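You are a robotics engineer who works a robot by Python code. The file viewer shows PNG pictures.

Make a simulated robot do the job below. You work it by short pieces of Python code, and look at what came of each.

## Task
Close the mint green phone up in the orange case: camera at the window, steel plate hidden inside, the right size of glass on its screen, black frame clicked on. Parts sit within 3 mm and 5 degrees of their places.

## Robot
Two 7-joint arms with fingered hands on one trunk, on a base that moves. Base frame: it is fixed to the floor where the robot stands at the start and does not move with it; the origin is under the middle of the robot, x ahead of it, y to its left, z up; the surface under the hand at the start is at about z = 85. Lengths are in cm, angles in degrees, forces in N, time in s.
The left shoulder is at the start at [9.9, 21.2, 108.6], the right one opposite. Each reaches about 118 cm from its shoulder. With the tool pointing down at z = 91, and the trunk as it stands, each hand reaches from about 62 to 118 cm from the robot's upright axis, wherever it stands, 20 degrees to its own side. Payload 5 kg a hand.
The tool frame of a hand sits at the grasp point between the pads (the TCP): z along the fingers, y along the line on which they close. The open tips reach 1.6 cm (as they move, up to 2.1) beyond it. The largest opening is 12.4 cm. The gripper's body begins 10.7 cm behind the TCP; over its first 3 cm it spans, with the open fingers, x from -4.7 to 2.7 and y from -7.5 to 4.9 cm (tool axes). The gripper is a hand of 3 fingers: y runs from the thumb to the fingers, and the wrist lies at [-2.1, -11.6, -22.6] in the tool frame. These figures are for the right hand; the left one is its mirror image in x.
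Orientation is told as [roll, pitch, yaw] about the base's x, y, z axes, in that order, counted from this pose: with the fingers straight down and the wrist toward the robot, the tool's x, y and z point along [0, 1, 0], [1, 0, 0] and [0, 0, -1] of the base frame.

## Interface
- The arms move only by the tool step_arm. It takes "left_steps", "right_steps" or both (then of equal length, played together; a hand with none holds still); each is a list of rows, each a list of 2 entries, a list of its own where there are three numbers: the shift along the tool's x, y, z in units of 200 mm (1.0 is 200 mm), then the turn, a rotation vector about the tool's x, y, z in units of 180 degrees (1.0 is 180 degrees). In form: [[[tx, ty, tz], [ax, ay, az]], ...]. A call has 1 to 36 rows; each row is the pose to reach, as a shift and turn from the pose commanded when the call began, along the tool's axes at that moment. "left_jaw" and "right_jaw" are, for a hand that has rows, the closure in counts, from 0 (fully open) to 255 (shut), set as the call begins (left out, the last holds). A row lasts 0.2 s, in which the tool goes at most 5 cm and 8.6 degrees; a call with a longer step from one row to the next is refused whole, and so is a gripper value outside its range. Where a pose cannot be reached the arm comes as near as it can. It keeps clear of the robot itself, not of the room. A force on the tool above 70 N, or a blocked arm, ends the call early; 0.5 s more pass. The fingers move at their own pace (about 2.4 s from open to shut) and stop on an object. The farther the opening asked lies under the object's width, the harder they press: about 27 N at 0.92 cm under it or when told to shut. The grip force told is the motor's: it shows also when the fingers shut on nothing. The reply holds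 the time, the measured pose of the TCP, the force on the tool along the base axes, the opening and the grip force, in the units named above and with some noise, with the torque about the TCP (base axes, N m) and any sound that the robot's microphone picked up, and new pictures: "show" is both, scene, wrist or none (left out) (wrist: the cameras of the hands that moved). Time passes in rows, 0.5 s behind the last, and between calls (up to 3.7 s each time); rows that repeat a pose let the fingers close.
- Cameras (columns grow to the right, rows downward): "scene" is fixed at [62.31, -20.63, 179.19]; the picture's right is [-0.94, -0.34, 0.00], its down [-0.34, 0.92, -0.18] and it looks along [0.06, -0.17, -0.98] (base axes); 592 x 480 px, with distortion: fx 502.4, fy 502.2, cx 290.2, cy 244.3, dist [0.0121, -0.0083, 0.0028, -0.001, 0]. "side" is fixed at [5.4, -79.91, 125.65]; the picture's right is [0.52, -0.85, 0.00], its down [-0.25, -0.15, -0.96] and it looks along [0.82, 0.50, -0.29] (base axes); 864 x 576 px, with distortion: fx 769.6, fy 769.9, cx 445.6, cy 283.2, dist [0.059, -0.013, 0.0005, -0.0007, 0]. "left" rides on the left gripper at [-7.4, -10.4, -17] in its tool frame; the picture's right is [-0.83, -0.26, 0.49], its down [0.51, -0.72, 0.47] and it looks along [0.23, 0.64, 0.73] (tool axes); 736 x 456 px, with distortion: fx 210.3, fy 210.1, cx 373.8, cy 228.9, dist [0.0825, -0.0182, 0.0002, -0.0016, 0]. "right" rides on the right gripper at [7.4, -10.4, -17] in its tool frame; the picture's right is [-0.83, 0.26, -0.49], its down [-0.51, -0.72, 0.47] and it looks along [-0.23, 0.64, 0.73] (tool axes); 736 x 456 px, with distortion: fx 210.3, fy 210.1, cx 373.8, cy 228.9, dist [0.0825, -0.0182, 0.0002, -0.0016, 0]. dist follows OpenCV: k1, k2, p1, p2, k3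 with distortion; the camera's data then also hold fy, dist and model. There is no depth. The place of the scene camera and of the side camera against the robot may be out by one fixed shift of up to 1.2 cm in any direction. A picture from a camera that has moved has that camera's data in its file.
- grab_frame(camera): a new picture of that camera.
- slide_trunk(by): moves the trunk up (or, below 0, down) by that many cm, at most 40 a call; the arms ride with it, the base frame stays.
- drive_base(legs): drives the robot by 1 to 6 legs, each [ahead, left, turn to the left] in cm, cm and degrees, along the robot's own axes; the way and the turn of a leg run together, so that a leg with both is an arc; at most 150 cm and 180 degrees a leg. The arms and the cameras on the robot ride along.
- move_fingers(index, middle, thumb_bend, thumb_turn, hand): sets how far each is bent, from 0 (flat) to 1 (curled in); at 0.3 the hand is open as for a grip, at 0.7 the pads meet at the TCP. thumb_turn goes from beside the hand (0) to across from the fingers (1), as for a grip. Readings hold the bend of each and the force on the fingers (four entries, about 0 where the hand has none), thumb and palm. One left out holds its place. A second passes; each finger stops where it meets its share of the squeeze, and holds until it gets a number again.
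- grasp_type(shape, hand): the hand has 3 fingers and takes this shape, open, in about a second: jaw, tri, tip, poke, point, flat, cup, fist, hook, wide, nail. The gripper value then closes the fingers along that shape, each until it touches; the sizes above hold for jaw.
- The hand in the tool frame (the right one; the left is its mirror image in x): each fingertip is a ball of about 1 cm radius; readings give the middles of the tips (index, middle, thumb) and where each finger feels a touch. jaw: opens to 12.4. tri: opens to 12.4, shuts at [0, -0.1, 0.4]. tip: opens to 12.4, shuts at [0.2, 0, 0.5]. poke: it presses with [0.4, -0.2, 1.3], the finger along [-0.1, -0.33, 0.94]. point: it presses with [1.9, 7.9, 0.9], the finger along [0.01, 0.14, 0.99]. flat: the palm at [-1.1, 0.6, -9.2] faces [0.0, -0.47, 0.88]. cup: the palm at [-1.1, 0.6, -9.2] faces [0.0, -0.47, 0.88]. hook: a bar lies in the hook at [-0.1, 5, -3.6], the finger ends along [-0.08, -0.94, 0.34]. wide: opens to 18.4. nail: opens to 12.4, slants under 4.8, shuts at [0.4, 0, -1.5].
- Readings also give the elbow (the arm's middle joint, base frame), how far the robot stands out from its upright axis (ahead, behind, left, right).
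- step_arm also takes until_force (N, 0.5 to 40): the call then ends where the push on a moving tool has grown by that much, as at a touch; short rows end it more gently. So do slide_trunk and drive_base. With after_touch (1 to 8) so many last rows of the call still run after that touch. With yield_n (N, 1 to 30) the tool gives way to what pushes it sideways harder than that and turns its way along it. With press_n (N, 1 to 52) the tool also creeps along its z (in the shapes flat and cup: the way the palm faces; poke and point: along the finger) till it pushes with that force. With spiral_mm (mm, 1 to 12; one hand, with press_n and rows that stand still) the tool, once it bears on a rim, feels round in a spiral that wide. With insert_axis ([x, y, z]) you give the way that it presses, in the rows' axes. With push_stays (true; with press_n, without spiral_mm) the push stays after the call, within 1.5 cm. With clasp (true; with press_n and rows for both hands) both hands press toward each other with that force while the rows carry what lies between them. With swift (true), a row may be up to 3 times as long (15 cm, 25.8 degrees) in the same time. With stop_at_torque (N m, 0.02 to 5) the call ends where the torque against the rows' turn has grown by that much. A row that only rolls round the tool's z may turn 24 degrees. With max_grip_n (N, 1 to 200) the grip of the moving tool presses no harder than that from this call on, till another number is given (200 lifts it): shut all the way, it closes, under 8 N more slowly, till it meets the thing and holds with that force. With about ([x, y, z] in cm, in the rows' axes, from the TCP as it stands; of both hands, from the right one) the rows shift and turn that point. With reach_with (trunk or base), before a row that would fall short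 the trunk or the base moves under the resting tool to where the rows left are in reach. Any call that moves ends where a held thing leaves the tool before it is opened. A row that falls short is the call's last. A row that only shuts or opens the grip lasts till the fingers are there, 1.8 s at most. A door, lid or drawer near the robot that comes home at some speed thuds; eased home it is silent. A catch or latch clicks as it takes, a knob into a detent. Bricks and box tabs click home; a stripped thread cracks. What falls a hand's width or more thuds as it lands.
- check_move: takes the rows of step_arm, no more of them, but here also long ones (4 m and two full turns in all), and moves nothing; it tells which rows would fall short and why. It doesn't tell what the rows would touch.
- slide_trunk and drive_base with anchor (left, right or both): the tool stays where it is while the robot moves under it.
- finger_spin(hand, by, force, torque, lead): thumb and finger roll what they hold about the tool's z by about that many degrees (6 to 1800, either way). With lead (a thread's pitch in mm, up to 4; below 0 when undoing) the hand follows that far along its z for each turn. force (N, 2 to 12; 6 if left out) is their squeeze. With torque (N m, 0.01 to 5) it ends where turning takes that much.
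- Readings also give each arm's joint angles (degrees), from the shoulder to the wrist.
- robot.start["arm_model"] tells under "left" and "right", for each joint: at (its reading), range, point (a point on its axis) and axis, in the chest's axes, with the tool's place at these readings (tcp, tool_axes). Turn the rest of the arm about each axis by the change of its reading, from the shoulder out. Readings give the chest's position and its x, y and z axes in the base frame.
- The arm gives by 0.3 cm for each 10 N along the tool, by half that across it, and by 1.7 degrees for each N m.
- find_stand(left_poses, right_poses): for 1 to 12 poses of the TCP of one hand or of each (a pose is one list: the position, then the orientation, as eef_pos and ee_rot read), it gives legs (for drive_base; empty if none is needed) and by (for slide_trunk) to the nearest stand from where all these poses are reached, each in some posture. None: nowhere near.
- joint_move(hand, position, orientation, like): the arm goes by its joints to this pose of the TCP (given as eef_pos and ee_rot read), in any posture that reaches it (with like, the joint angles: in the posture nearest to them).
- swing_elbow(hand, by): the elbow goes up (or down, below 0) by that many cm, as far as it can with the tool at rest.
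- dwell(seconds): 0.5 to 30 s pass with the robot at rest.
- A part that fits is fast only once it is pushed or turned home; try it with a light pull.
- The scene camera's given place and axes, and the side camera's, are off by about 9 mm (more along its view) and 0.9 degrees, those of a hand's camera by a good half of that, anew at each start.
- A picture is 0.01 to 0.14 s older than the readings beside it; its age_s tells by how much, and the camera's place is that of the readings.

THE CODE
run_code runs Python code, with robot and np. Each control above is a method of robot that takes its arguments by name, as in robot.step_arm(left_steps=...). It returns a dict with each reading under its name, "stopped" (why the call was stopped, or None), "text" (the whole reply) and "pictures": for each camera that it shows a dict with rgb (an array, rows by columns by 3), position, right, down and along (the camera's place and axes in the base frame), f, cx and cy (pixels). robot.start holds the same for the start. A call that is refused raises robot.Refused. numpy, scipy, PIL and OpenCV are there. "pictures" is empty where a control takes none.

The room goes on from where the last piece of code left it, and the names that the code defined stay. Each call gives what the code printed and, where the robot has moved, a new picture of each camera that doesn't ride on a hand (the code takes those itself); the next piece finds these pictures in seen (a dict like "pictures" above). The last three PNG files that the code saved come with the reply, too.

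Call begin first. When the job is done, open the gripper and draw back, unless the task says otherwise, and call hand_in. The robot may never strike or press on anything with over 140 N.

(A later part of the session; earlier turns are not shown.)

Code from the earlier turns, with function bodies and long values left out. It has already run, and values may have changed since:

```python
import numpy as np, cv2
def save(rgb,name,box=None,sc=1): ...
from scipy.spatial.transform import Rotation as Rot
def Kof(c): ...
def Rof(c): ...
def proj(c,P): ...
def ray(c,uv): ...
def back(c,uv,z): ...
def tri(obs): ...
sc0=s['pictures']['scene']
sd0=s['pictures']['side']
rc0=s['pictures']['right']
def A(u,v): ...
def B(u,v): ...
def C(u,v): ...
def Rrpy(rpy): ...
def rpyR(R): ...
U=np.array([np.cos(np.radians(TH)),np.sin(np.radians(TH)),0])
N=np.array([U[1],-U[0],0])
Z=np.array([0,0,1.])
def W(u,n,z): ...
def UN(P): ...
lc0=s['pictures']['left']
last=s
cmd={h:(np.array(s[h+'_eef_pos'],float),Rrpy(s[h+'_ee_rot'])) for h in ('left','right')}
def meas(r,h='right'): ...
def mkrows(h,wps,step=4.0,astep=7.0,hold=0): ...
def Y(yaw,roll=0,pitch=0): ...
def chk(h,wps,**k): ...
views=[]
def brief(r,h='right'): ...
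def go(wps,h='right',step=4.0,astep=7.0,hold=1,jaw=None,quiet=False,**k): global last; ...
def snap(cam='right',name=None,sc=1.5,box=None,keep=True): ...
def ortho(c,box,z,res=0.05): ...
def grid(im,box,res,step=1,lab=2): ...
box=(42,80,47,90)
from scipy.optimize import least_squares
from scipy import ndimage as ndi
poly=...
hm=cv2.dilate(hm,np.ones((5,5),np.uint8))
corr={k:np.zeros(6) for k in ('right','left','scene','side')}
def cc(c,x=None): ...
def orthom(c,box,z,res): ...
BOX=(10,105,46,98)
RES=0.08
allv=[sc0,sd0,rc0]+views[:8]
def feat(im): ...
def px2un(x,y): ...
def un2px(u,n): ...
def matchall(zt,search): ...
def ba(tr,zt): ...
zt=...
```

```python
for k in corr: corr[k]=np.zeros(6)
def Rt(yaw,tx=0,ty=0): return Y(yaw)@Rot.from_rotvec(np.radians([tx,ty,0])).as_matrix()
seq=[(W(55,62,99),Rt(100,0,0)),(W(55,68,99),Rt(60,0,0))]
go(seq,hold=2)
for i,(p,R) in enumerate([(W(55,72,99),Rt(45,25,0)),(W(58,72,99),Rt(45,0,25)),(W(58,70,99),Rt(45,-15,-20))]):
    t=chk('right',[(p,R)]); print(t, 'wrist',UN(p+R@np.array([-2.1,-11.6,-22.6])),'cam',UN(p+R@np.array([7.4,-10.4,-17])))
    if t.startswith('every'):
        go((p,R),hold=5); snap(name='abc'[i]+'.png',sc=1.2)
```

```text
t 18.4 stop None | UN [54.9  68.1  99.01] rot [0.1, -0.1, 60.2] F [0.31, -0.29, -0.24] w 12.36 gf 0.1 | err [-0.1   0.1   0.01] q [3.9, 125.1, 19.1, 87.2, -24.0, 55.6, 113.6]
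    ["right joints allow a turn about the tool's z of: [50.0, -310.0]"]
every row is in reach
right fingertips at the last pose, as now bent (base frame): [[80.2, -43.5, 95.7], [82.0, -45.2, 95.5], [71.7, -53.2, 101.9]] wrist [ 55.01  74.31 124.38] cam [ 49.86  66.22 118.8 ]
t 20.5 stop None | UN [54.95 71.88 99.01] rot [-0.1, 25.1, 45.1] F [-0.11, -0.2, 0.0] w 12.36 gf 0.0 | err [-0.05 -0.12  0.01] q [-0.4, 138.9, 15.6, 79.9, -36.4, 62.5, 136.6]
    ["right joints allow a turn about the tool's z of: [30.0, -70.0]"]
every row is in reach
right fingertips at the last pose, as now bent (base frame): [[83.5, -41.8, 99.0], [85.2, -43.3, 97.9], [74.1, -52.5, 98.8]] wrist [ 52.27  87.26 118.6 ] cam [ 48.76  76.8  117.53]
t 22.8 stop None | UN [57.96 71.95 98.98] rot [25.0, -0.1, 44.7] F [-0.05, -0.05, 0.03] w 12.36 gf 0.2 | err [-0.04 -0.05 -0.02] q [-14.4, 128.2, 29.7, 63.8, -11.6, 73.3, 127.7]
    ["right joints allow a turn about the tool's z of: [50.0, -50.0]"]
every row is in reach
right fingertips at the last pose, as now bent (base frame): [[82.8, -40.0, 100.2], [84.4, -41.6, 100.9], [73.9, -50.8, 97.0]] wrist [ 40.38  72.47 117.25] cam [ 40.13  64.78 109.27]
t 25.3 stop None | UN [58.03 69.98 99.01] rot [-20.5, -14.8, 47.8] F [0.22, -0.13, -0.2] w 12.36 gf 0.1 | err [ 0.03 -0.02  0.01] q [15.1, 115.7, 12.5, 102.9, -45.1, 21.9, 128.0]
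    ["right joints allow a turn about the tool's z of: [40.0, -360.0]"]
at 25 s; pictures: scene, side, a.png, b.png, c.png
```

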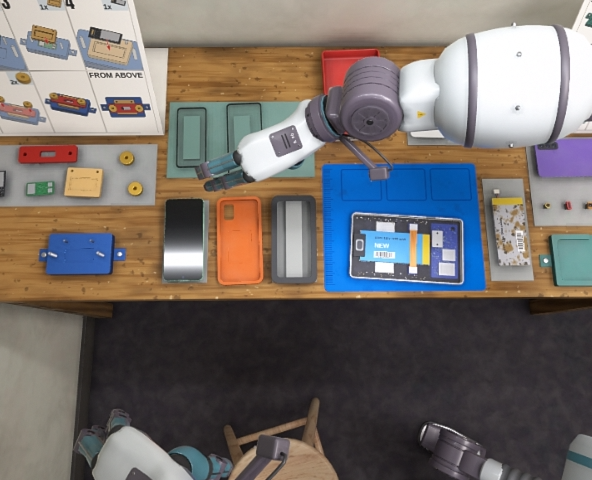

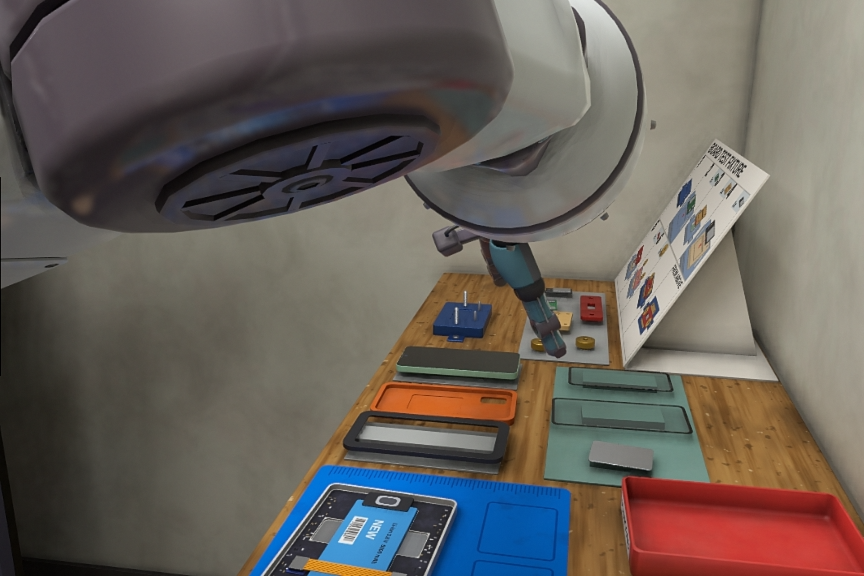

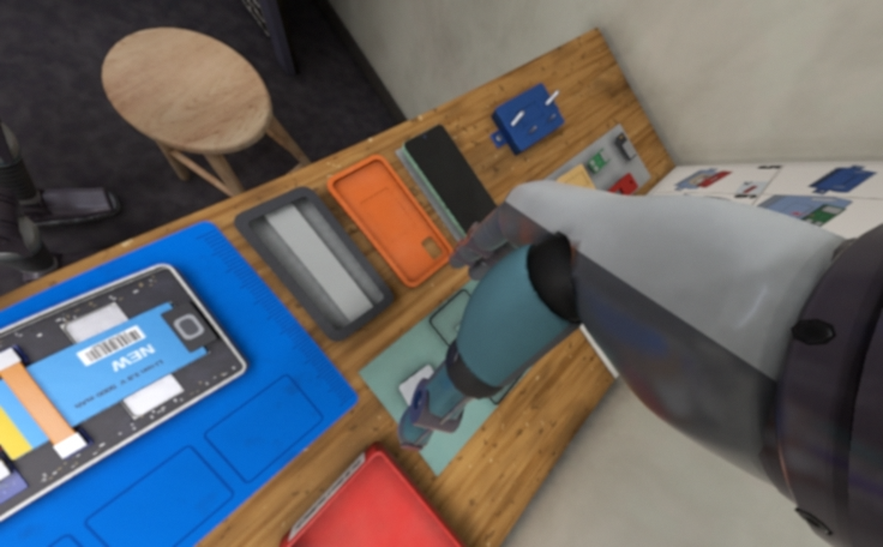

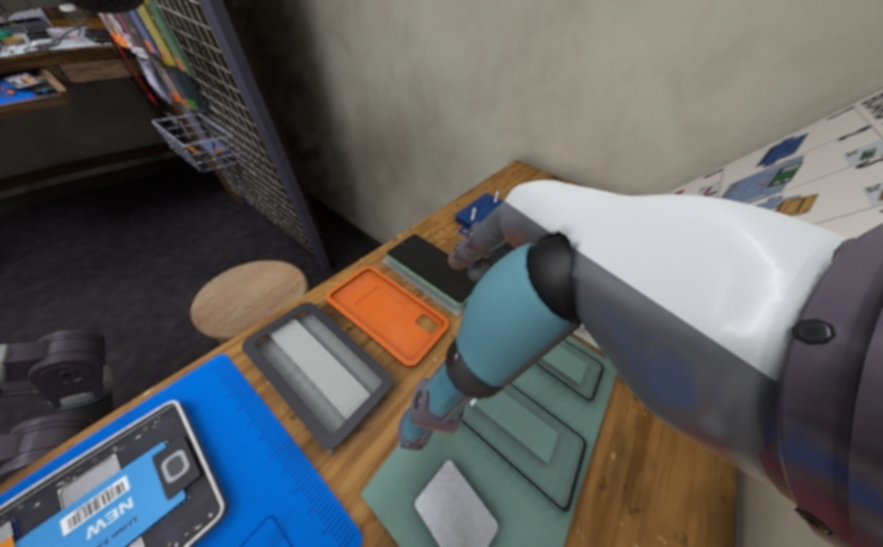

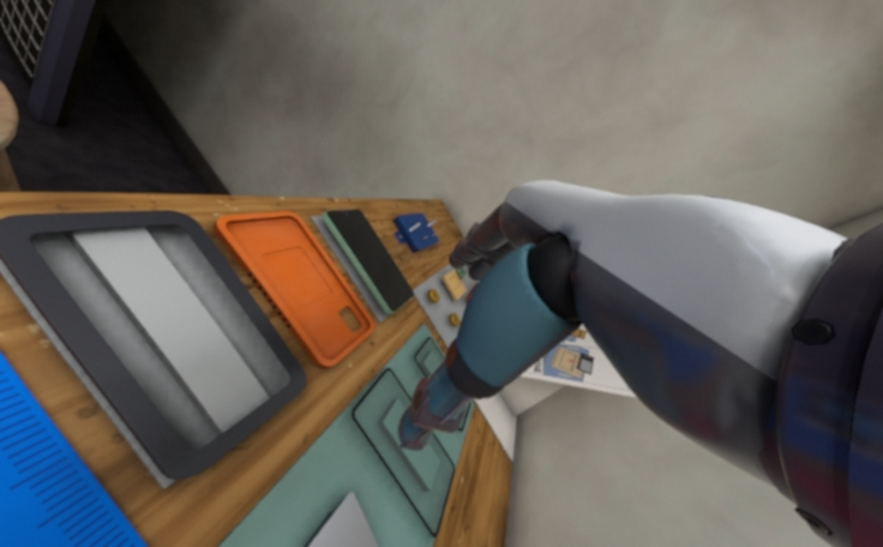

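```python
allv=[sc0,sd0,rc0]+views[:11]
def ba(tr,zt,perview=False):
    names=['right','scene','side']; n=len(tr); nv=len(allv)
    ob=[[(j,uv) for j,(P,t) in enumerate(tr) for i,uv in t if i==k] for k in range(nv)]
    x0=np.r_[np.concatenate([corr[k] for k in names]),zt-85,np.zeros(2*n),np.zeros(6*nv if perview else 0)]
    P0=np.array([P[:2] for P,t in tr])
    def f(x,per=False):
        P=np.c_[P0+x[19:19+2*n].reshape(-1,2),np.full(n,85+x[18])]; out=[]
        for k,c in enumerate(allv):
            if not ob[k]: out.append(np.zeros(0)); continue
            i=names.index(c['cam']); js=[j for j,_ in ob[k]]
            e=x[19+2*n+6*k:19+2*n+6*k+6] if perview else 0
            out.append((proj(cc(c,x[6*i:6*i+6]+e),P[js])-np.array([u for _,u in ob[k]])).ravel())
        if per: return out
        o=np.concatenate(out); o=np.sign(o)*np.sqrt(2*0.3**2*(np.sqrt(1+(o/0.3)**2)-1))
        return np.concatenate([o,x[:18]*0.3/np.repeat([.4,.4,1,.7,1,.7],3),x[19+2*n:]*0.3/0.1])
    r=least_squares(f,x0,method='lm' ,diff_step=None)
    for i,k in enumerate(names): corr[k]=r.x[6*i:6*i+6]
    print('z',85+r.x[18],{k:corr[k] for k in names}); print([(len(o)//2,round(float(np.median(np.abs(o))),2)) if len(o) else 0 for o in f(r.x,True)])
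    if perview: print(r.x[19+2*n:].reshape(-1,6))
    return 85+r.x[18]
zt=85.
for sr in (14,6,4):
    tr=matchall(zt,sr); print(len(tr)); zt=ba(tr,zt)
keep={k:v.copy() for k,v in corr.items()}
ba(tr,zt,True)
```

```text
code9:19: RuntimeWarning: overflow encountered in cast
  q=proj(c,P).reshape(uu.shape+(2,)).astype(np.float32)
94
z 85.26104232796591 {'right': array([ 0.48,  0.31,  0.32, -0.3 , -0.11, -0.31]), 'scene': array([-0.44,  1.39,  0.95, -1.37, -0.46,  0.29]), 'side': array([-2.3 , -0.72,  0.69,  0.27, -1.74,  0.36])}
[(94, 0.12), (10, 0.55), (60, 0.25), (50, 0.28), (21, 0.5), (27, 0.07), (31, 0.22), (31, 0.36), (19, 0.73), (14, 1.19), (13, 6.75), (60, 0.18), (21, 0.62), (15, 0.88)]
104
z 85.09488400574268 {'right': array([ 0.58,  0.56,  0.51, -0.36, -0.08, -0.44]), 'scene': array([-0.79,  0.88,  0.98, -1.16, -0.66,  0.28]), 'side': array([-3.85, -0.86,  0.16,  0.37, -2.69,  0.65])}
[(104, 0.13), (24, 0.17), (66, 0.22), (48, 0.4), (30, 0.26), (30, 0.22), (35, 0.2), (34, 0.62), (26, 0.14), (25, 0.51), (22, 0.33), (71, 0.09), (23, 0.33), (12, 0.3)]
104
z 85.09741170749774 {'right': array([ 0.56,  0.62,  0.55, -0.41, -0.12, -0.43]), 'scene': array([-1.07,  0.73,  1.01, -1.09, -0.83,  0.31]), 'side': array([-3.84, -0.83,  0.28,  0.36, -2.7 ,  0.63])}
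[(104, 0.12), (22, 0.21), (66, 0.24), (39, 0.38), (30, 0.24), (28, 0.24), (33, 0.22), (36, 0.66), (22, 0.12), (23, 0.37), (27, 0.39), (73, 0.11), (22, 0.26), (14, 0.31)]
z 85.13507394779782 {'right': array([ 0.46,  0.53,  0.55, -0.39, -0.18, -0.28]), 'scene': array([-0.41,  1.12,  1.18, -1.3 , -0.44,  0.41]), 'side': array([-3.77, -0.88,  0.33,  0.38, -2.57,  0.79])}
[(104, 0.1), (22, 0.14), (66, 0.18), (39, 0.13), (30, 0.05), (28, 0.04), (33, 0.09), (36, 0.11), (22, 0.07), (23, 0.07), (27, 0.18), (73, 0.09), (22, 0.1), (14, 0.1)]
[[-0.    0.01  0.01 -0.03 -0.01  0.01]
 [-0.04 -0.01  0.    0.01 -0.05  0.02]
 [ 0.05 -0.03  0.04 -0.03  0.08 -0.1 ]
 [ 0.01 -0.02 -0.18 -0.06 -0.03  0.01]
 [-0.02  0.03  0.07  0.04 -0.02 -0.05]
 [ 0.03 -0.05 -0.06  0.02 -0.    0.02]
 [ 0.06 -0.03  0.02 -0.08  0.08 -0.02]
 [-0.07  0.08 -0.11  0.03 -0.    0.09]
 [ 0.03  0.    0.   -0.02 -0.01 -0.02]
 [ 0.01  0.04  0.12 -0.03  0.    0.03]
 [-0.1   0.06  0.07  0.16 -0.1  -0.14]
 [ 0.01  0.01  0.01  0.01 -0.07  0.04]
 [-0.03 -0.02  0.02 -0.01  0.08  0.08]
 [ 0.04 -0.04  0.03 -0.06 -0.01  0.04]]
at 25 s; pictures: none, as the robot has not moved
```

```python
import inspect
def ba2(tr):
    names=['right','scene','side']; n=len(tr); nv=len(allv)
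    ob=[[(j,uv) for j,(P,t) in enumerate(tr) for i,uv in t if i==k] for k in range(nv)]
    x0=np.r_[np.concatenate([corr[k] for k in names]),zt-85,np.zeros(2*n),np.zeros(6*nv)]
    P0=np.array([P[:2] for P,t in tr])
    def f(x,per=False):
        P=np.c_[P0+x[19:19+2*n].reshape(-1,2),np.full(n,85+x[18])]; out=[]
        for k,c in enumerate(allv):
            i=names.index(c['cam']); js=[j for j,_ in ob[k]]
            e=x[19+2*n+6*k:19+2*n+6*k+6]
            out.append((proj(cc(c,x[6*i:6*i+6]+e),P[js])-np.array([u for _,u in ob[k]])).ravel())
        if per: return out
        o=np.concatenate(out); o=np.sign(o)*np.sqrt(2*0.2**2*(np.sqrt(1+(o/0.2)**2)-1))
        return np.concatenate([o,x[:18]*0.2/np.repeat([.4,.4,1,.7,1,.7],3),x[19+2*n:]*0.2/0.08])
    r=least_squares(f,x0,method='lm'); x=r.x
    for i,k in enumerate(names): corr[k]=x[6*i:6*i+6]
    for k,c in enumerate(allv): c['e']=x[19+2*n+6*k:19+2*n+6*k+6]
    print(85+x[18],corr); return 85+x[18],np.c_[P0+x[19:19+2*n].reshape(-1,2),np.full(n,85+x[18])]
def cc(c,x=None):
    x=corr[c['cam']]+c.get('e',0) if x is None else x
    R=Rof(c); d=dict(c); d['position']=np.array(c['position'])+R.T@x[:3]
    R2=Rot.from_rotvec(np.radians(x[3:6])).as_matrix()@R
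    d['right'],d['down'],d['along']=R2; return d
import warnings; warnings.filterwarnings('ignore')
zt,PT=ba2(tr); tr=matchall(zt,4); zt,PT=ba2(tr)
print(UN(PT).min(0),UN(PT).max(0))
box=(42,80,47,90)
def og(c,box,z,res=.05): 
    im,ok=orthom(cc(c),box,z,res); im=im.copy(); im[~ok]//=4; return grid(im,box,res)
save(np.hstack([og(c,box,zt) for c in (sc0,sd0)]),'a.png')
save(np.hstack([og(c,box,zt) for c in (views[2],views[8])]),'b.png')
```

```text
85.1136464484931 {'right': array([ 0.45,  0.55,  0.58, -0.37, -0.21, -0.31]), 'left': array([0., 0., 0., 0., 0., 0.]), 'scene': array([-0.43,  1.16,  1.25, -1.33, -0.45,  0.37]), 'side': array([-3.89, -0.86,  0.38,  0.39, -2.67,  0.79])}
85.12731028767251 {'right': array([ 0.45,  0.54,  0.56, -0.37, -0.22, -0.32]), 'left': array([0., 0., 0., 0., 0., 0.]), 'scene': array([-0.39,  1.2 ,  1.26, -1.36, -0.43,  0.36]), 'side': array([-3.93, -0.82,  0.42,  0.36, -2.7 ,  0.78])}
[13.68 51.14 85.13] [101.55  96.28  85.13]
at 25 s; pictures: a.png, b.png
```

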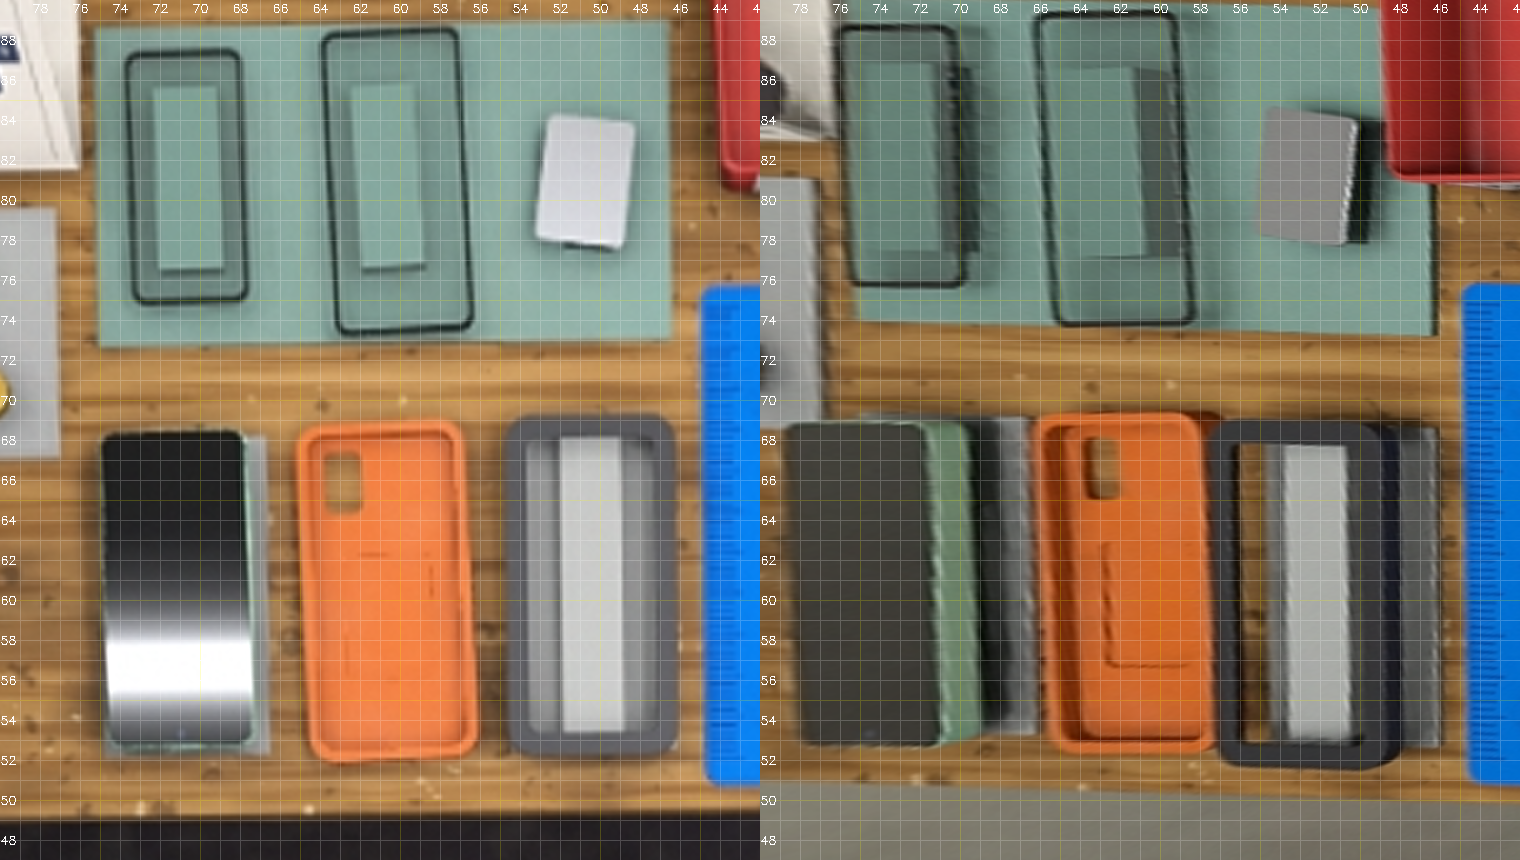

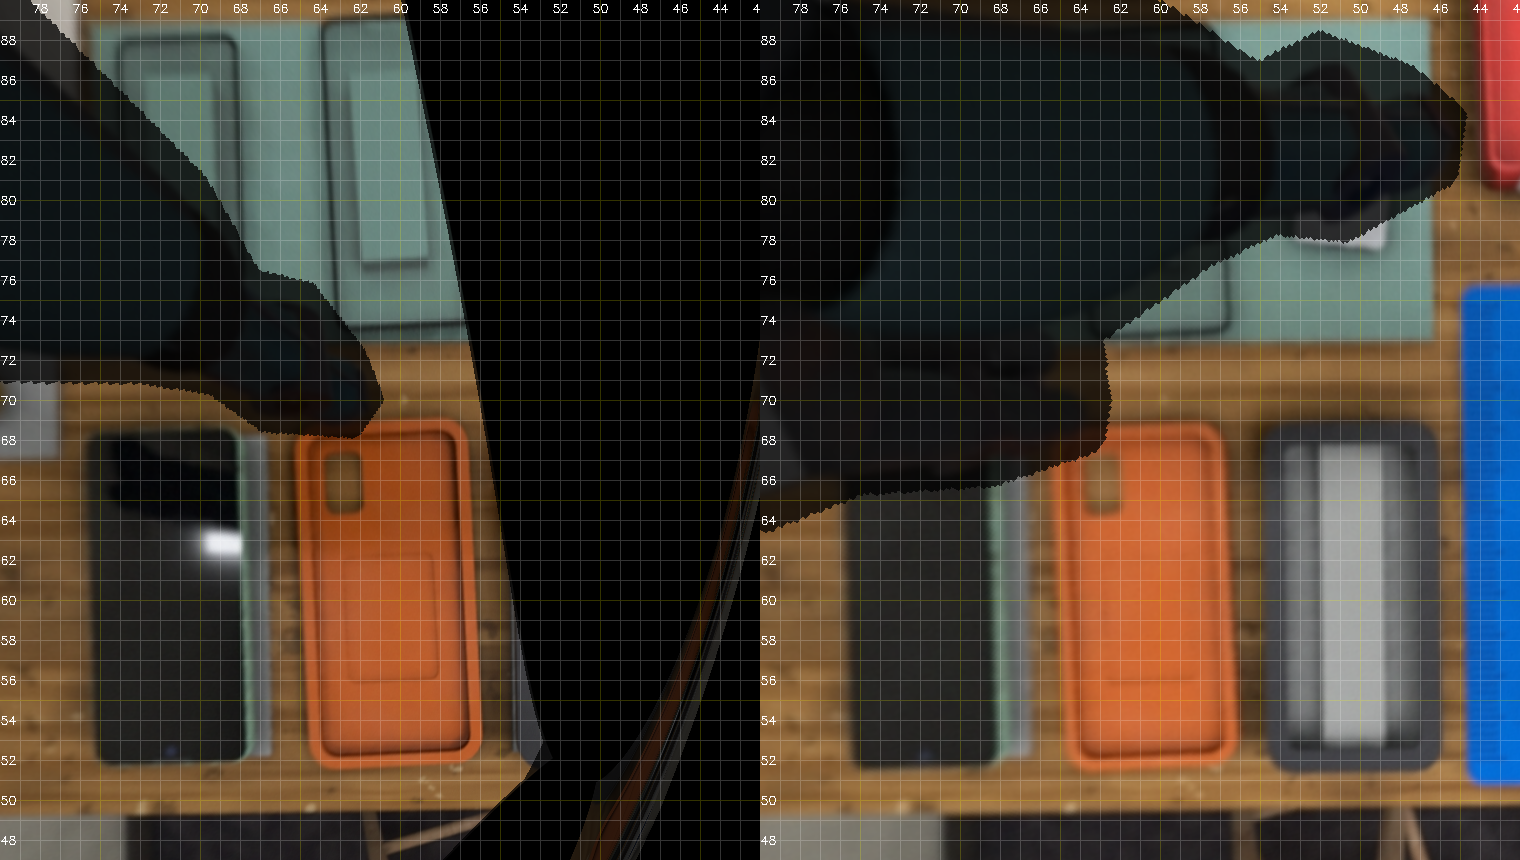

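```python
def D(u,v): return (u/2-.25,v/2-.25)
pts=[];uvs=[]
pts+= [W(75.05,72.65,zt+.1),W(46.4,73.05,zt+.1),W(75.3,88.55,zt+.1)]; uvs+=[B(710,141),B(673,476),B(1085,168)]
for o,uv in [([(cc(views[1]),D(712,158)),(cc(views[3]),D(578,71)),(cc(views[4]),D(861,268))],(444,273)),
             ([(cc(views[1]),D(1152,191)),(cc(views[3]),D(1041,103)),(cc(views[2]),D(1187,206)),(cc(rc0),C(598,19))],(716,139)),
             ([(cc(views[3]),D(1213,305)),(cc(rc0),C(630,118))],(770,175))]:
    P,e=tri(o); print(UN(P),e); pts.append(P); uvs.append(uv)
pts=np.array(pts); uvs=np.array(uvs,float); sd0['e']=0
r=least_squares(lambda x:np.r_[(proj(cc(sd0,x),pts)-uvs).ravel(),x*1.0],np.zeros(6)); print(r.x,r.fun); corr['side']=r.x
for sr in (6,3):
    tr=matchall(zt,sr); zt,PT=ba2(tr); print(sum(1 for P,t in tr for i,_ in t if i==1), proj(cc(sd0),pts)-uvs)
save(np.hstack([og(c,box,zt) for c in (sc0,sd0)]),'a.png')
```

```text
[118.34  48.64  84.98] [array([ 0. , -0.2]), array([-0.1, -0.4]), array([-0.1,  0.4])]
[117.74  95.65 111.53] [array([-0.7,  0.4]), array([ 0.8, -0.6]), array([-0.4,  0.7]), array([-0.1, -0.5])]
[ 76.47  96.67 111.43] [array([-0.2,  0.3]), array([ 0. , -0.2])]
[-0.09  0.1   0.65 -0.34  0.01  0.1 ] [ 0.45  0.33 -0.04 -0.28 -0.82  0.4   0.56  0.03 -0.58 -0.46  0.46  0.
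 -0.09  0.1   0.65 -0.34  0.01  0.1 ]
85.14539157945697 {'right': array([ 0.47,  0.52,  0.53, -0.32, -0.26, -0.39]), 'left': array([0., 0., 0., 0., 0., 0.]), 'scene': array([-0.42,  1.23,  1.21, -1.38, -0.43,  0.27]), 'side': array([-0.58,  0.48,  0.88, -0.49, -0.29,  0.46])}
58 [[-0.31  0.33]
 [-0.06 -0.97]
 [-1.5   1.05]
 [-0.93  0.04]
 [-1.08  1.13]
 [ 1.11  0.9 ]]
85.13116049054767 {'right': array([ 0.45,  0.54,  0.55, -0.33, -0.26, -0.37]), 'left': array([0., 0., 0., 0., 0., 0.]), 'scene': array([-0.39,  1.2 ,  1.23, -1.36, -0.42,  0.28]), 'side': array([-0.61,  0.5 ,  0.93, -0.47, -0.3 ,  0.51])}
50 [[-0.19  0.1 ]
 [ 0.03 -1.18]
 [-1.34  0.95]
 [-0.83 -0.3 ]
 [-0.73  1.  ]
 [ 1.58  0.78]]
at 25 s; pictures: a.png
```

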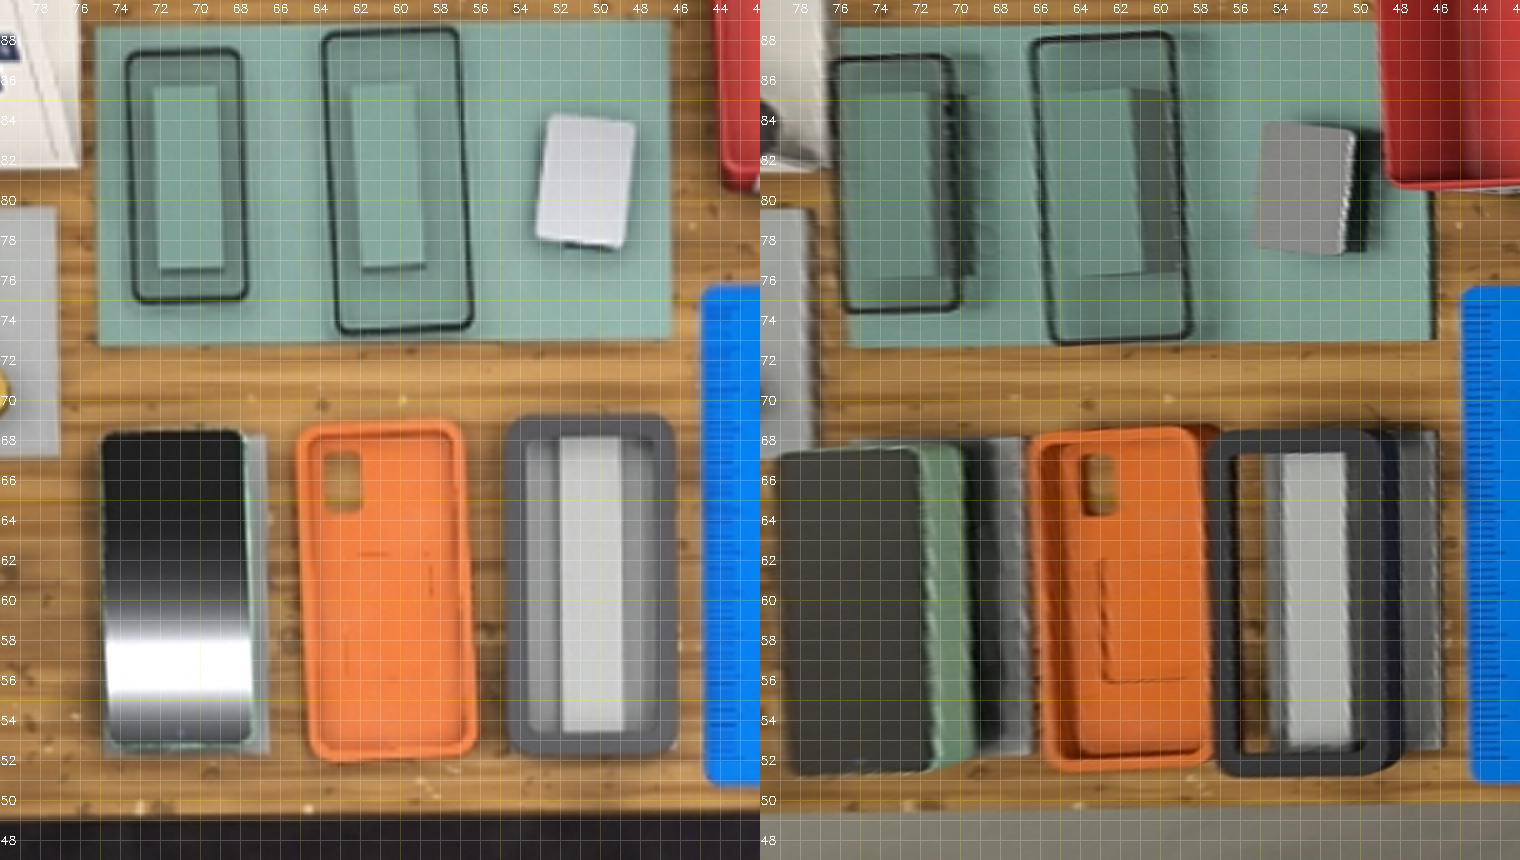

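```python
def rr(w,l,r,ds=0.35,corner=True):
    # outline in local (a=across,b=along): returns param form so that sizes can vary
    out=[]
    for sx in(-1,1):
        for t in np.linspace(-1,1,max(3,int((l-2*r)/ds))): out.append((sx,t,sx,0))
        for t in np.linspace(-1,1,max(3,int((w-2*r)/ds))): out.append((t,sx,0,sx))
        if corner:
            for sy in(-1,1):
                for a in (25,45,65): out.append((sx,sy,sx*np.cos(np.radians(a)),sy*np.sin(np.radians(a))))
    return np.array(out,float)
def axes(m):
    th=np.radians(m['th']); a=np.cos(th)*U+np.sin(th)*N; b=-np.sin(th)*U+np.cos(th)*N
    R=np.c_[a,b,Z]
    T=Rot.from_rotvec(np.radians(m.get('ta',0))*a+np.radians(m.get('tb',0))*b).as_matrix()
    return T@R
def outline(m,S,dz=0):
    R=axes(m); r=m['r']
    loc=np.c_[S[:,0]*(m['w']/2-r)+S[:,2]*r+m.get('oa',0),S[:,1]*(m['l']/2-r)+S[:,3]*r+m.get('ob',0),np.full(len(S),dz)]
    return W(m['u'],m['n'],m['z'])+loc@R.T, np.c_[S[:,2:4],np.zeros(len(S))]@R.T
def chan(c,kind):
    key='ch_'+kind
    if key not in c:
        f=c['rgb'].astype(np.float32); R_,G_,B_=f[...,0],f[...,1],f[...,2]
        c[key]={'gray':f.mean(2),'dark':-f.mean(2),'orange':R_-1.45*G_+0.0*B_,'red':R_,'nred':-R_,'ngreen':-G_,'steel':R_+B_-1.6*G_,'mint':G_-0.9*R_,'green':G_,'blue':B_,'nblue':-B_}[kind]
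    return c[key]
def edges(c,P,Nn,kind,L=3,ridge=False,thr=2.0,mask=None):
    C_=cc(c); q=proj(C_,P); T=np.cross(Nn,Z); t=proj(C_,P+T*.05)-q; t/=np.linalg.norm(t,axis=1,keepdims=True)
    n=np.c_[t[:,1],-t[:,0]]; n*=np.sign(((proj(C_,P+Nn*.05)-q)*n).sum(1))[:,None]
    ss=np.arange(-L-1.5,L+1.51,.25); I=chan(c,kind); H,Wd=I.shape
    G=q[:,None,:]+ss[None,:,None]*n[:,None,:]
    pr=sum(ndi.map_coordinates(I,[G[...,1]+k*t[:,1:2],G[...,0]+k*t[:,0:1]],order=1,mode='nearest') for k in(-1,0,1))/3
    g=-ndi.gaussian_filter1d(pr,3.5 if ridge else 2.2,axis=1,order=2 if ridge else 1,mode='nearest')*(16 if ridge else 4)
    g2=g[:,6:-6]; i=g2.argmax(1); ok=(i>0)&(i<g2.shape[1]-1); i=np.clip(i,1,g2.shape[1]-2); k=np.arange(len(i))
    a,b,d=g2[k,i-1],g2[k,i],g2[k,i+1]; off=ss[6:-6][i]+.25*(a-d)/(2*(a-2*b+d)-1e-9)
    Q=(P-C_['position'])@Rof(C_).T
    ok&=(b>thr)&(q[:,0]>5)&(q[:,0]<Wd-6)&(q[:,1]>5)&(q[:,1]<H-6)&(Q[:,2]>1)&(np.hypot(Q[:,0],Q[:,1])<1.85*Q[:,2])
    mk=c.get('mask',hm if c['cam']=='right' else None)
    if mk is not None: ok&=mk[np.clip(q[:,1].astype(int),0,H-1),np.clip(q[:,0].astype(int),0,Wd-1)]==0
    return q+off[:,None]*n,n,ok
def fit(m,vs,free,rules,Ls=(4,2.5,1.5,1.5),verbose=True,prior=None):
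    # rule: dict(kind, side='far'|'near'|'all', ridge, mod=lambda m:m', thr)
    m=dict(m)
    for L in Ls:
        obs=[]
        for vi,c in enumerate(vs):
            C_=cc(c)
            for ru in rules:
                if 'cams' in ru and c['cam'] not in ru['cams']: continue
                mm=ru.get('mod',lambda m:m)(m); S=rr(mm['w'],mm['l'],mm['r']); P,Nn=outline(mm,S)
                v=P-C_['position']; d=(v*Nn).sum(1)/np.abs(v[:,2])
                sel={'far':d>ru.get('d',0.0),'near':d<-ru.get('d',0.0),'all':d>-99}[ru.get('side','all')]
                if 'sel' in ru: sel=sel&ru['sel'](S,P)
                if sel.sum()==0: continue
                e,n,ok=edges(c,P[sel],Nn[sel],ru['kind'],L,ru.get('ridge',False),ru.get('thr',2.0))
                if ok.sum(): obs.append((C_,ru,S[sel][ok],e[ok],n[ok],vi))
        def f(x,per=False):
            m2=dict(m); m2.update(zip(free,x)); o=[((proj(C_,outline(ru.get('mod',lambda m:m)(m2),S)[0])-e)*n).sum(1) for C_,ru,S,e,n,_ in obs]
            if per: return o
            return np.concatenate(o+([np.array([(m2[k]-v)/sg*.3 for k,(v,sg) in prior.items()])] if prior else []))
        r=least_squares(f,[m[k] for k in free],loss='cauchy',f_scale=0.35); m.update(zip(free,r.x))
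    if verbose: print({k:round(float(v),3) for k,v in m.items()},'n',len(r.fun),'med',np.round(np.median(np.abs(r.fun)),2))
    return m
def draw(c,ms,sc=4,pad=25,box=None):
    C_=cc(c); qs=[proj(C_,outline(m,rr(m['w'],m['l'],m['r'],.5))[0]) for m in ms]; a=np.vstack(qs); H,Wd=c['rgb'].shape[:2]
    x0,y0,x1,y1=box or (max(0,int(a[:,0].min()-pad)),max(0,int(a[:,1].min()-pad)),min(Wd,int(a[:,0].max()+pad)),min(H,int(a[:,1].max()+pad)))
    im=cv2.resize(c['rgb'][y0:y1,x0:x1],None,fx=sc,fy=sc,interpolation=cv2.INTER_CUBIC)
    for q,col in zip(qs,[(255,0,0),(0,255,0),(0,255,255),(255,255,0),(255,0,255),(255,255,255)]*4):
        for p in q: cv2.circle(im,(int(round((p[0]-x0+.5)*sc-.5)),int(round((p[1]-y0+.5)*sc-.5))),1,col,-1)
    return im
VS=allv
plate=fit(dict(u=50.7,n=80.7,z=86.3,th=6,w=4.4,l=6.3,r=.4),VS,['u','n','z','th','w','l'],[dict(kind='red',side='all',thr=4)])
g2=fit(dict(u=60.1,n=80.6,z=86.3,th=-2.6,w=6.7,l=14.7,r=.6),VS,['u','n','z','th','w','l','r'],[dict(kind='dark',ridge=True)])
g1=fit(dict(u=70.5,n=80.9,z=86.3,th=-1.5,w=5.5,l=12.3,r=.6),VS,['u','n','z','th','w','l','r'],[dict(kind='dark',ridge=True)])
caseo=fit(dict(u=60.55,n=60.4,z=85.95,zb=85.13,th=-2.4,w=8.3,l=16.6,r=1.2),VS,['u','n','z','zb','th','w','l','r'],[dict(kind='orange',side='far'),dict(kind='orange',side='near',mod=lambda m:{**m,'z':m['zb']})])
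casei=fit({**caseo,'w':7.3,'l':15.6,'r':.8},[v for v in VS if v['cam']!='scene'],['u','n','z','th','w','l','r'],[dict(kind='nred')])
phone=fit(dict(u=71.0,n=60.3,z=86.9,th=-1.2,w=7.1,l=15.3,r=.8),[v for v in VS if v['cam']!='scene'],['u','n','z','th','w','l','r'],[dict(kind='ngreen')])
frameo=fit(dict(u=50.4,n=60.5,z=86.7,th=-.3,w=8.5,l=16.8,r=1.3),VS,['u','n','z','th','w','l','r'],[dict(kind='nred',side='far')])
framei=fit({**frameo,'w':6.4,'l':14.4,'r':.5},VS,['u','n','z','th','w','l','r'],[dict(kind='red',side='near')])
ms=[plate,g2,g1,caseo,casei,phone,frameo,framei]
save(draw(sd0,ms,4,10),'a.png'); save(draw(views[1],ms,3,box=(60,150,490,456)),'b.png'); save(draw(views[10],ms,3,box=(0,150,420,456)),'c.png')
```

```text
{'u': 50.67, 'n': 80.492, 'z': 86.268, 'th': 6.405, 'w': 4.395, 'l': 6.166, 'r': 0.4} n 451 med 0.19
{'u': 59.974, 'n': 80.467, 'z': 86.286, 'th': -3.06, 'w': 6.64, 'l': 14.754, 'r': 0.713} n 899 med 0.14
{'u': 70.379, 'n': 80.672, 'z': 86.272, 'th': -2.032, 'w': 5.536, 'l': 12.25, 'r': 0.736} n 543 med 0.19
{'u': 60.543, 'n': 60.343, 'z': 85.921, 'zb': 85.172, 'th': -2.817, 'w': 8.488, 'l': 16.858, 'r': 1.503} n 1362 med 0.24
{'u': 60.545, 'n': 60.324, 'z': 85.811, 'zb': 85.172, 'th': -2.77, 'w': 7.303, 'l': 15.676, 'r': 0.916} n 1260 med 0.17
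{'u': 70.751, 'n': 60.189, 'z': 87.035, 'th': -1.809, 'w': 6.902, 'l': 15.3, 'r': 0.769} n 1143 med 0.16
{'u': 50.38, 'n': 60.488, 'z': 86.617, 'th': -0.798, 'w': 8.41, 'l': 16.823, 'r': 1.383} n 905 med 0.27
{'u': 50.332, 'n': 60.462, 'z': 87.01, 'th': -0.815, 'w': 6.391, 'l': 14.616, 'r': 0.63} n 290 med 0.3
at 25 s; pictures: a.png, b.png, c.png
```

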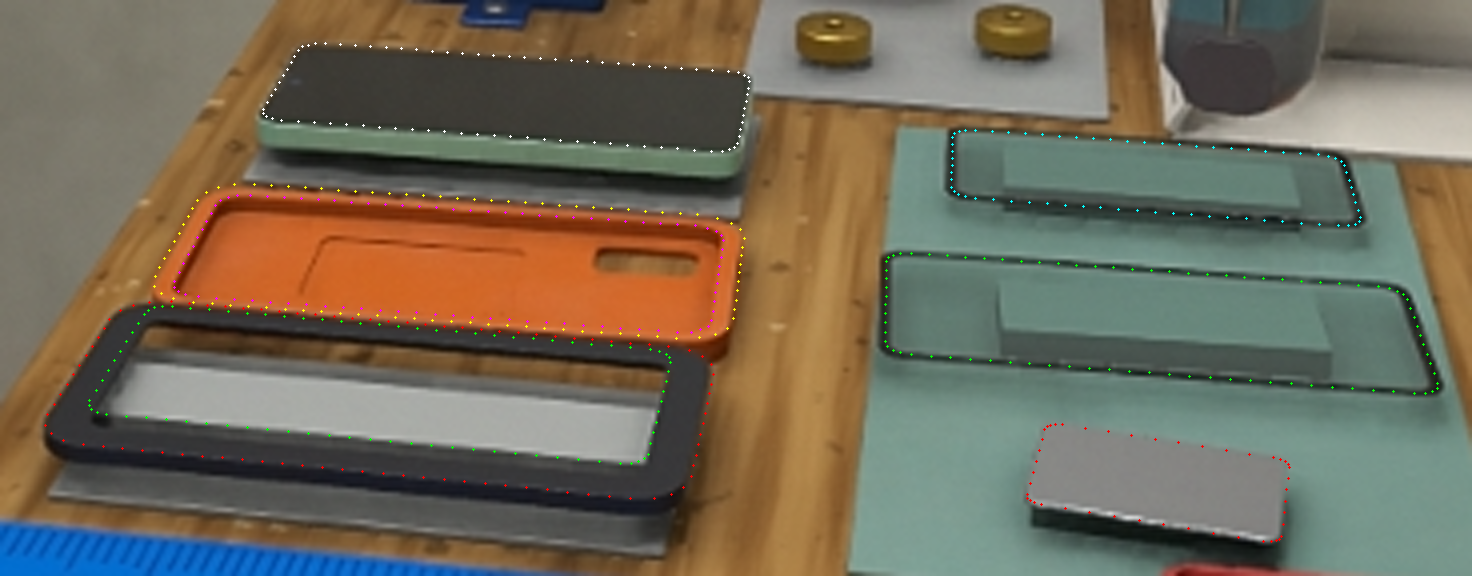

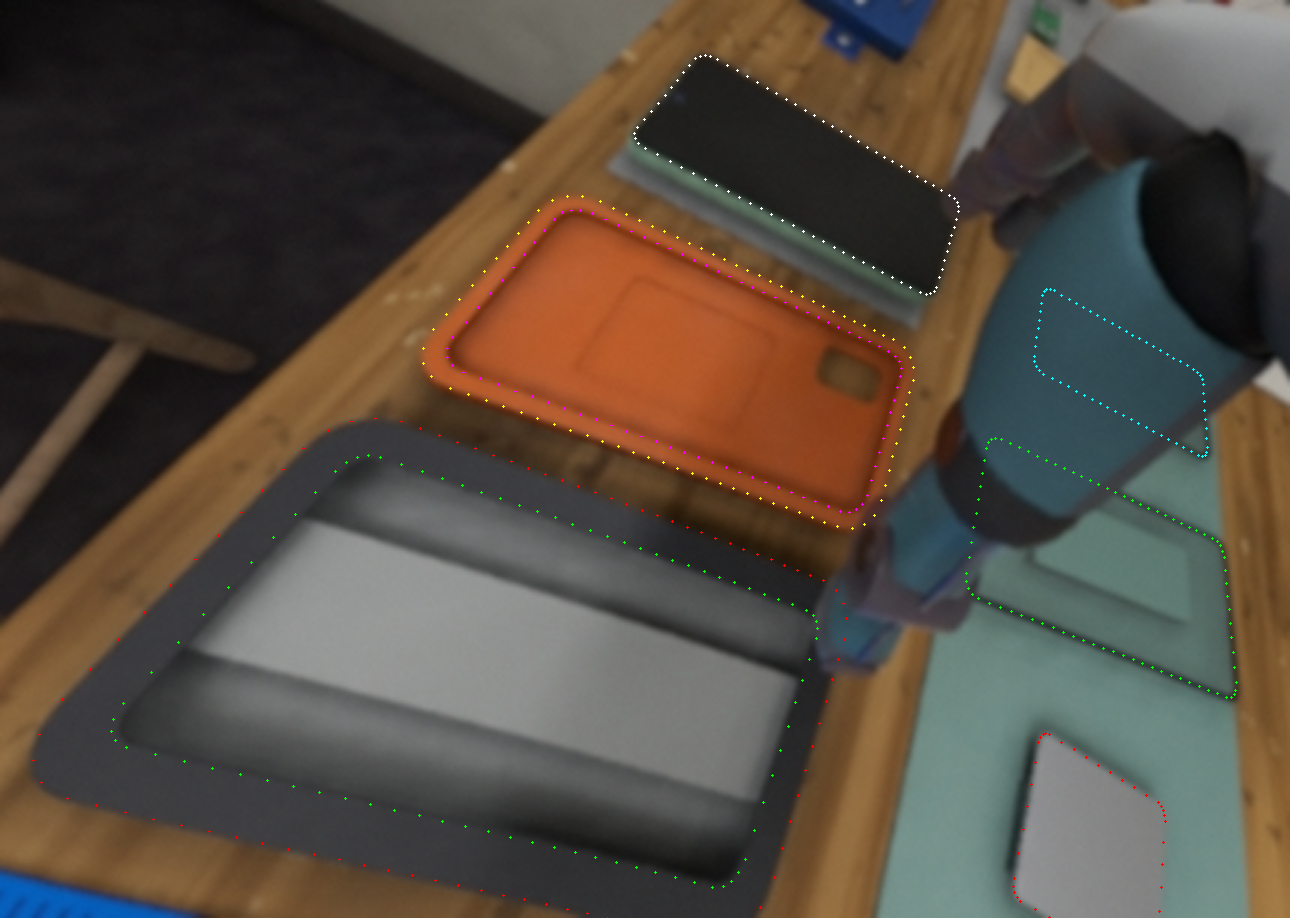

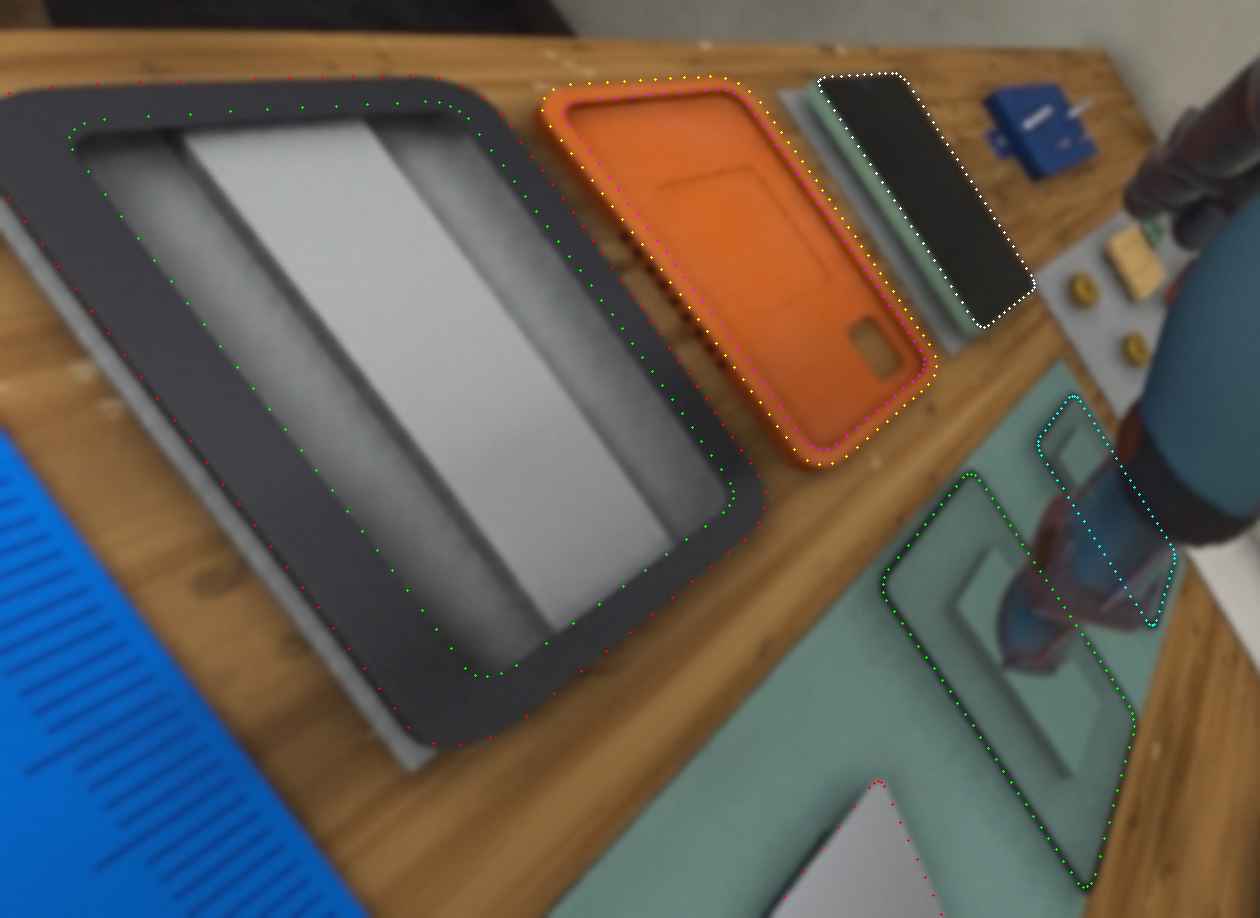

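```python
rec=fit(dict(u=60.5,n=59.2,z=85.36,th=-2.8,w=4.5,l=6.3,r=.4),VS,['u','n','z','th','w','l'],[dict(kind='nred',ridge=True,thr=1.0)],Ls=(3,2,1.5,1.5))
win=fit(dict(u=62.8,n=65.8,z=85.25,th=-2.8,w=1.9,l=3.0,r=.5),VS,['u','n','z','w','l'],[dict(kind='nred',thr=2.0)][:0]+[dict(kind='orange',thr=2.0,mod=lambda m:m)][:0]+[dict(kind='blue',thr=0.5)],Ls=(3,2,1.5,1.5))
save(np.hstack([draw(views[2],[rec,casei],3,box=(60,260,350,445)),cv2.resize(draw(sd0,[rec,casei],6,box=(370,375,525,435)),None,fx=1,fy=1).repeat(1,0)[:555].__array__() if False else draw(views[8],[rec,casei],3,box=(260,100,400,285))]),'a.png')
print(chk('right',[(W(50,68,99),Y(70)),(W(42,66,93),Y(110))]))
go([(W(50,68,99),Y(70)),(W(42,66,93),Y(110))],hold=2)
ims=[]
def handcrop(sc=4,hw=70):
    c=snap('side',keep=False); q=proj(cc(c),cmd['right'][0]+[0,0,2])[0].astype(int)
    return cv2.resize(c['rgb'][q[1]-hw:q[1]+hw-20,q[0]-hw:q[0]+hw],None,fx=sc,fy=sc,interpolation=cv2.INTER_CUBIC)
def here(h='right'): return (cmd[h][0].copy(),cmd[h][1].copy())
def setjaw(j,h='right',n=4,**k):
    r=go(here(h),h,hold=n,jaw=j,quiet=True,**k); print(j,'w',r[h+'_grip_width'],'gf',r[h+'_gripper_force'],r[h+'_fingertips'],r[h+'_bend'],r[h+'_finger forces'],r['stopped']); return r
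for shp,js in (('jaw',(80,110,160)),('nail',(120,145,165))):
    r=robot.grasp_type(shape=shp,hand='right'); print(shp,r['right_fingertips'])
    for j in js:
        setjaw(j,n=8); ims.append(handcrop(3.5))
save(np.vstack([np.hstack(ims[:3]),np.hstack(ims[3:])]),'b.png')
```

```text
{'u': 60.473, 'n': 59.131, 'z': 85.263, 'th': -2.706, 'w': 4.415, 'l': 6.187, 'r': 0.4} n 479 med 0.2
{'u': 62.908, 'n': 65.854, 'z': 85.108, 'th': -2.8, 'w': 1.332, 'l': 2.71, 'r': 0.5} n 225 med 0.36
every row is in reach
right fingertips at the last pose, as now bent (base frame): [[58.9, -41.0, 92.6], [61.2, -40.1, 92.5], [64.6, -54.2, 92.8]]
t 28.2 stop None | UN [41.91 65.98 93.04] rot [-0.5, 0.1, 109.9] F [-0.95, -0.33, -0.34] w 12.36 gf 0.0 | err [-0.09 -0.02  0.04] q [-0.4, 113.6, 27.7, 92.6, -34.5, 84.4, 77.6]
    ["right joints allow a turn about the tool's z of: [70.0, -260.0]"]
jaw [[0.93, 7.07, 0.36], [-1.66, 7.23, 0.46], [-0.07, -7.2, 0.16]]
80 w 8.65 gf 0.0 [[0.76, 5.14, 0.54], [-1.5, 5.14, 0.45], [-0.01, -5.31, 0.29]] [0.42, 0.43, 0.42, 0.99] [0.1, 0.1, 0.0, 0.0, 0.0, 0.1] None
110 w 7.07 gf 0.0 [[0.8, 4.48, 0.59], [-1.49, 4.57, 0.39], [-0.02, -4.56, 0.37]] [0.47, 0.47, 0.47, 1.0] [0.0, 0.0, 0.0, 0.0, 0.0, 0.0] None
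160 w 4.52 gf 0.0 [[0.81, 3.15, 0.5], [-1.52, 3.29, 0.53], [0.0, -3.39, 0.41]] [0.55, 0.55, 0.55, 1.0] [0.1, 0.0, 0.1, 0.1, 0.0, 0.0] None
nail [[0.04, 7.0, 0.3], [-1.31, -0.43, -5.48], [-0.03, -7.14, 0.19]]
120 w 6.85 gf 8.0 [[0.11, 3.26, -0.1], [-1.28, -0.39, -7.1], [0.11, -3.48, 0.2]] [0.57, 1.0, 0.5, 1.0] [0.0, 0.1, 0.0, 0.0, 0.0, 0.0] None
145 w 5.36 gf 0.1 [[0.19, 3.68, -0.99], [-1.3, -0.41, -5.77], [0.14, -3.87, -1.22]] [0.59, 0.93, 0.42, 1.0] [0.1, 0.1, 0.0, 0.0, 0.0, 0.1] None
165 w 4.47 gf 0.1 [[0.3, 3.2, -1.49], [-1.3, -0.41, -5.77], [0.26, -3.3, -1.69]] [0.66, 0.93, 0.47, 1.0] [0.0, 0.1, 0.0, 0.1, 0.0, 0.1] None
at 47 s; pictures: scene, side, a.png, b.png
```

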